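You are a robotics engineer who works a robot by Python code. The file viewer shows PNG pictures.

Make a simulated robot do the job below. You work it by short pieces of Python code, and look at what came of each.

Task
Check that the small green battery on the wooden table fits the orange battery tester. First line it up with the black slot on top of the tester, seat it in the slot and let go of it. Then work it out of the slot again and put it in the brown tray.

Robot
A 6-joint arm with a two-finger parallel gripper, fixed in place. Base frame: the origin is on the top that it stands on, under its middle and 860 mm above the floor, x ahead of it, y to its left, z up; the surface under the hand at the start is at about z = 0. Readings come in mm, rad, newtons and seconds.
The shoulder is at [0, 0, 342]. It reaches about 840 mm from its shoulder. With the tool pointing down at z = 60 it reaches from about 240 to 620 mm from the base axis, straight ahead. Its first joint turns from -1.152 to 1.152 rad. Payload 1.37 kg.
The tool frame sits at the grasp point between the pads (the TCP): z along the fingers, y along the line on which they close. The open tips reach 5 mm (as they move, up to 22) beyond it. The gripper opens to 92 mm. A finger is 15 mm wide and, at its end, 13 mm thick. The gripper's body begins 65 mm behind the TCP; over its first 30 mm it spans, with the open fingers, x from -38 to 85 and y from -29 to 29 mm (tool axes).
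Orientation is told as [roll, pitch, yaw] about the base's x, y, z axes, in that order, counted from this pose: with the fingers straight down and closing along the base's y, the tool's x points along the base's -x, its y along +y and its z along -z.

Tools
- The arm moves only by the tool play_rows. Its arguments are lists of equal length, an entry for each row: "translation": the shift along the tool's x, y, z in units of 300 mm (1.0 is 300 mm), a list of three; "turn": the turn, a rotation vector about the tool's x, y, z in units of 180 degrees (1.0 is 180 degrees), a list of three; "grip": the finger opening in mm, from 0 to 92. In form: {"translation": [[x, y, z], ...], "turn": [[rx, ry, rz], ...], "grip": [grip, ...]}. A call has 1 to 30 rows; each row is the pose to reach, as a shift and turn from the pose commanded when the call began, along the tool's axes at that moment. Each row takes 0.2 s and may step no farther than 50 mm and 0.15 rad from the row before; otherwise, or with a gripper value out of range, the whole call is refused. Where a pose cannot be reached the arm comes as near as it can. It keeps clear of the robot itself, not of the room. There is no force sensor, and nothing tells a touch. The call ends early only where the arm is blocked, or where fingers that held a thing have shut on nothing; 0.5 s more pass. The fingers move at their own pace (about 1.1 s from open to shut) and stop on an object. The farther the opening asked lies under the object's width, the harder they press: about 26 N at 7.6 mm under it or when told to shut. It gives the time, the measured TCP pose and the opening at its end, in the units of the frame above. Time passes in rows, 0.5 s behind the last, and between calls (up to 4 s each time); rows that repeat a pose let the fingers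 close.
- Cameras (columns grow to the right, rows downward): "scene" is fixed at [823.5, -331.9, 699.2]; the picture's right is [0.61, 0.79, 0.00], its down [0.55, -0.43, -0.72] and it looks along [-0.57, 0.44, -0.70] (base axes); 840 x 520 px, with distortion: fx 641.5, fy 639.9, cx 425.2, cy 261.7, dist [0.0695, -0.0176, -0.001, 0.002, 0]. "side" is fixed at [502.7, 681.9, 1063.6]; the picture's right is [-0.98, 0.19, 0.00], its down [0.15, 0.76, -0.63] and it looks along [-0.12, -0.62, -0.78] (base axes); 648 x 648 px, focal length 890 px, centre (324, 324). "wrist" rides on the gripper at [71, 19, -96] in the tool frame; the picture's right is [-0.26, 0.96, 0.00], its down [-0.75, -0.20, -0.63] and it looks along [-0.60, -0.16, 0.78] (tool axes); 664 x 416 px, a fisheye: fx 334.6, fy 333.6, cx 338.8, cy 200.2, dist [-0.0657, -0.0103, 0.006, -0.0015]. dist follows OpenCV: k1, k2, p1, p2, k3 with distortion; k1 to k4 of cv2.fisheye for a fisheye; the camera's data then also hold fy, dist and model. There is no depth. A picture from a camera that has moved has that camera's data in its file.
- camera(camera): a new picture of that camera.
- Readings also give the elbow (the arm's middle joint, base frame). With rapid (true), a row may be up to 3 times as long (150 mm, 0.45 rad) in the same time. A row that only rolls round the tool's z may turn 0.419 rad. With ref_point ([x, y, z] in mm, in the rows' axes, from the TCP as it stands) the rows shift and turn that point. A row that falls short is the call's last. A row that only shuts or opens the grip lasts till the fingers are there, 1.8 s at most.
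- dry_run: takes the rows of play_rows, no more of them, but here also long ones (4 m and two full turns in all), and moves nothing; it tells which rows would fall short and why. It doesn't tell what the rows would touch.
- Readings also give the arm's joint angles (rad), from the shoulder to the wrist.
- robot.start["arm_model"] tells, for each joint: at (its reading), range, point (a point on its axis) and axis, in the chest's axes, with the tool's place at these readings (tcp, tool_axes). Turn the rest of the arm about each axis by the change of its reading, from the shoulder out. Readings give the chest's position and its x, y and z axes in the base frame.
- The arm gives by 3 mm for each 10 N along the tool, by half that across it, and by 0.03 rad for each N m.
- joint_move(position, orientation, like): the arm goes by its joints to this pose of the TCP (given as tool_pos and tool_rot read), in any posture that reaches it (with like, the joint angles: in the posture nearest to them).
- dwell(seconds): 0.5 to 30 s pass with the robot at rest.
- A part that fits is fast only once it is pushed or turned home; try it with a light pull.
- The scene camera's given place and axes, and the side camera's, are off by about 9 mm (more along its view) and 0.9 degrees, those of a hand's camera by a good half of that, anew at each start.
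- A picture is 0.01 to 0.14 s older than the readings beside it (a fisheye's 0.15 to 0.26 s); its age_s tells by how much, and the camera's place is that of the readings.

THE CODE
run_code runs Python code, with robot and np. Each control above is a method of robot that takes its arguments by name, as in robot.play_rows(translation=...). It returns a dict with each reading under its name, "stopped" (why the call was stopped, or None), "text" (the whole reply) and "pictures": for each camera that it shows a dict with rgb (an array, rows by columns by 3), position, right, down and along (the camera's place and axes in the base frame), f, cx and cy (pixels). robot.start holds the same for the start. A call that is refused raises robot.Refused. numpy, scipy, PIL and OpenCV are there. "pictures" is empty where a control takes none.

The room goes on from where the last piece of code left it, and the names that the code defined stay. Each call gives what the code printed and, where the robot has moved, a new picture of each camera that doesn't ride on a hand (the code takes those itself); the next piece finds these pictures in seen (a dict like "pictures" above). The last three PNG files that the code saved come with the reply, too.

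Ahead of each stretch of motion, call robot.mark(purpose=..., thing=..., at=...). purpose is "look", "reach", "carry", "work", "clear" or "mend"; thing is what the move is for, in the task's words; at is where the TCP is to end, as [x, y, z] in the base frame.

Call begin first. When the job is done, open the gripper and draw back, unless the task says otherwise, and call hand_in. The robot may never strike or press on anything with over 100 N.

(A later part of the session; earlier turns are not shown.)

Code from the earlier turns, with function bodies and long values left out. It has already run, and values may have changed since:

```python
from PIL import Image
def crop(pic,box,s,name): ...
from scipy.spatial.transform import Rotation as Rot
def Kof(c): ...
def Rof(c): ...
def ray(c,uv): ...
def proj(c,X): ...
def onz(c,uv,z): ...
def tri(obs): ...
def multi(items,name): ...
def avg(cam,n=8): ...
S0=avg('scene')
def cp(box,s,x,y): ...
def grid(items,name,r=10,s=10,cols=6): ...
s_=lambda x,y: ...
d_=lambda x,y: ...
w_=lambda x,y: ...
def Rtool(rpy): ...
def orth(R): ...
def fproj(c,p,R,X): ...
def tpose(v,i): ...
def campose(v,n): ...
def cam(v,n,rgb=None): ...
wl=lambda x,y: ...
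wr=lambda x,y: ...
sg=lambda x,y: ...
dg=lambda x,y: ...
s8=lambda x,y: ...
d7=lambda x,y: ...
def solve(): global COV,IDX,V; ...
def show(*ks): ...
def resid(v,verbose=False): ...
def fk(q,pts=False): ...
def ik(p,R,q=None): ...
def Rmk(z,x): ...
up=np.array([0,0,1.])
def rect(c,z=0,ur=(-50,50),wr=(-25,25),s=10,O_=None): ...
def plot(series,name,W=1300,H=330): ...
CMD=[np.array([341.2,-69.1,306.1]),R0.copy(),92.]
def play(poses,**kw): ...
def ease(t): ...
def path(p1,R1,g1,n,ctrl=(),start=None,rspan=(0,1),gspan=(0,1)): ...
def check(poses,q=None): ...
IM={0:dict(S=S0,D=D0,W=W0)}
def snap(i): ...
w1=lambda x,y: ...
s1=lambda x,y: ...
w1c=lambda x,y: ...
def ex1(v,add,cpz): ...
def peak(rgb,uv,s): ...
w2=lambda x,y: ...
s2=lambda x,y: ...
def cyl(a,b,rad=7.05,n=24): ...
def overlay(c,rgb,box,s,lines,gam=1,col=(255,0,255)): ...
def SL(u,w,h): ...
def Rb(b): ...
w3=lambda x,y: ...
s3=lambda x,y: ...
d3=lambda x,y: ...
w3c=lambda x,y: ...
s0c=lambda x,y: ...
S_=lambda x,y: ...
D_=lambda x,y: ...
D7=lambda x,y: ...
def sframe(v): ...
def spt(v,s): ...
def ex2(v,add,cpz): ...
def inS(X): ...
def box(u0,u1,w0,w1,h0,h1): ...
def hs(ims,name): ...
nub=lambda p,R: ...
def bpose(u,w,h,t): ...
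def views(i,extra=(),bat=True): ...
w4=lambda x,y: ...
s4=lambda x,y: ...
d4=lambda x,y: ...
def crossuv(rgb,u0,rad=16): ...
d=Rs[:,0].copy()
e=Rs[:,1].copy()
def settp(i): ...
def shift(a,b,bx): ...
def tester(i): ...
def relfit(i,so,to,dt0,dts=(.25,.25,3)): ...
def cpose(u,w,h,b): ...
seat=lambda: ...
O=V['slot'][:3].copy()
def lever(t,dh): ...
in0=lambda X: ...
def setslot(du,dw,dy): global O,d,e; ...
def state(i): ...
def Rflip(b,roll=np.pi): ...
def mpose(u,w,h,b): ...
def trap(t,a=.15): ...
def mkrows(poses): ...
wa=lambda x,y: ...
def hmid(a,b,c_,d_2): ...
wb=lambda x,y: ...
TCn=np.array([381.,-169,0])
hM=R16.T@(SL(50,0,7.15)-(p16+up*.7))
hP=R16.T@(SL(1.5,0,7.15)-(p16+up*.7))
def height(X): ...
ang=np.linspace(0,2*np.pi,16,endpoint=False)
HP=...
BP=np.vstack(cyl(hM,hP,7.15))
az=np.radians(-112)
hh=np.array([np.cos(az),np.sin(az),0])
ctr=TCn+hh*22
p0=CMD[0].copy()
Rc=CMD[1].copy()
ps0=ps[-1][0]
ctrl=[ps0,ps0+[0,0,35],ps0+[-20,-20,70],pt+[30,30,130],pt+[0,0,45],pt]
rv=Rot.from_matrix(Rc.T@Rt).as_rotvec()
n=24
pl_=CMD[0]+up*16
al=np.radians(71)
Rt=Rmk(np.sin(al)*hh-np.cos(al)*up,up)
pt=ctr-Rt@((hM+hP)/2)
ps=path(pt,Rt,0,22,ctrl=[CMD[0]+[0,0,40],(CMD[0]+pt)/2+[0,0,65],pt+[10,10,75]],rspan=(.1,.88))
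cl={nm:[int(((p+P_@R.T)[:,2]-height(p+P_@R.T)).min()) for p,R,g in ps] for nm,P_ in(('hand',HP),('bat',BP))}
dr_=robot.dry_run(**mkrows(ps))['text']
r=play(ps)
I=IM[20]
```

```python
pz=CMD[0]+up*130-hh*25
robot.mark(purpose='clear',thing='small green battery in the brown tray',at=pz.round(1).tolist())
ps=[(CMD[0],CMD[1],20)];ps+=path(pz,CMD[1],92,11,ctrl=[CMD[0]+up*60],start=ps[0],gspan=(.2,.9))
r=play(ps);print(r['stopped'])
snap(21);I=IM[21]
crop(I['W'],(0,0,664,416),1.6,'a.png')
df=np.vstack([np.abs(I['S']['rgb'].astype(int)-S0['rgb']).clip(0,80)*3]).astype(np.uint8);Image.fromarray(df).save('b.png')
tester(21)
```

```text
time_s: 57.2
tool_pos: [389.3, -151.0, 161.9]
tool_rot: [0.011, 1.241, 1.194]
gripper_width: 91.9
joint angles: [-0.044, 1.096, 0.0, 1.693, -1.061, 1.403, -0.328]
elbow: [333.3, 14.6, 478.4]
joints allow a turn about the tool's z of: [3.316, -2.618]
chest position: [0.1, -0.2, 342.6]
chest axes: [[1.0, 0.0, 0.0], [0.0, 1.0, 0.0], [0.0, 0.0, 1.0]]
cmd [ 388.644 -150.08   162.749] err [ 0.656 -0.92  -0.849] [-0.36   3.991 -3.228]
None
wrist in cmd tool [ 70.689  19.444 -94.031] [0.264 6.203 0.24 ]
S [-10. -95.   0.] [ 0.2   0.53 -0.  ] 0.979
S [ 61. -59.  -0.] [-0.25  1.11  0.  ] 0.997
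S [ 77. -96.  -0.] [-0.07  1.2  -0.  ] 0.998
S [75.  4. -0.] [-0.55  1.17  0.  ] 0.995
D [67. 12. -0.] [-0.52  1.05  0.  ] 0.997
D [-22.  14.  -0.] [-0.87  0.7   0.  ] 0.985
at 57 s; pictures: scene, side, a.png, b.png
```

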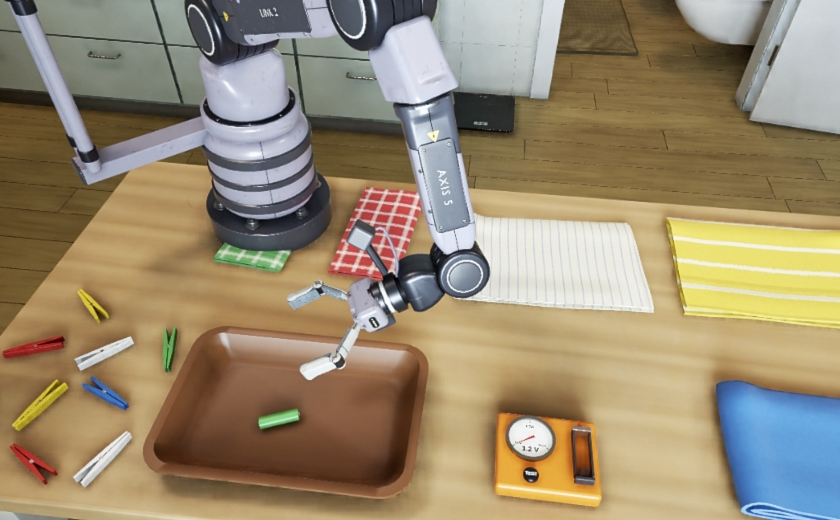

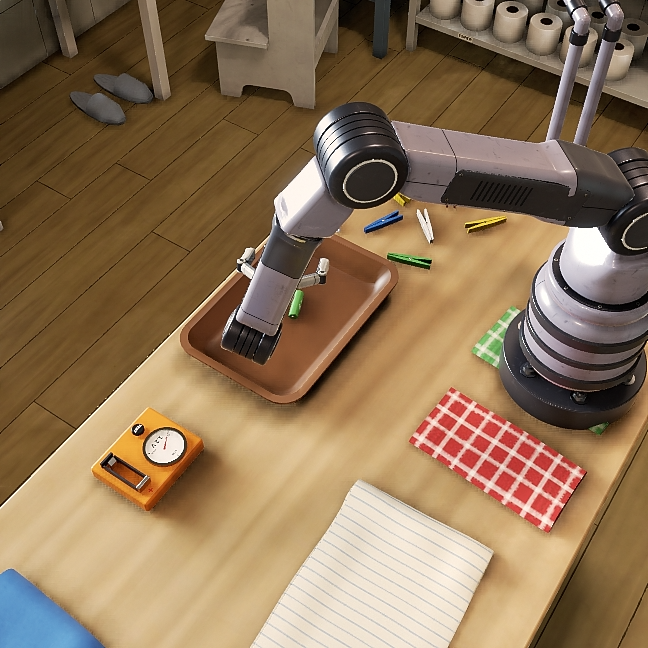

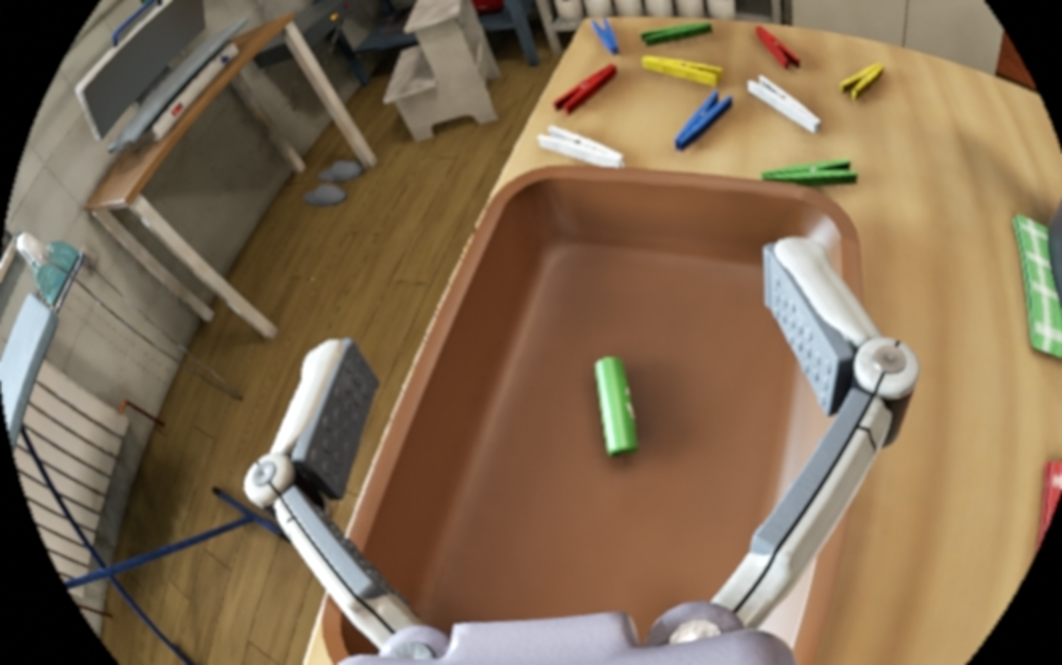

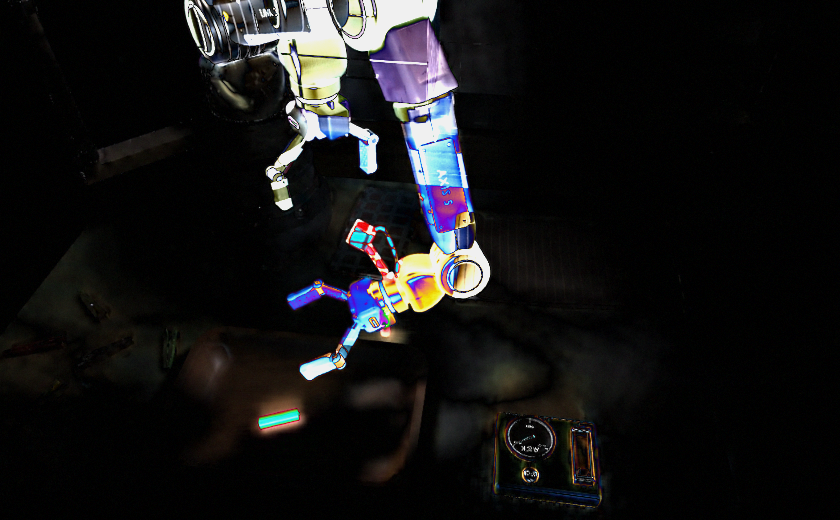

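Request:
hand_in()

```text
Handed in.
```

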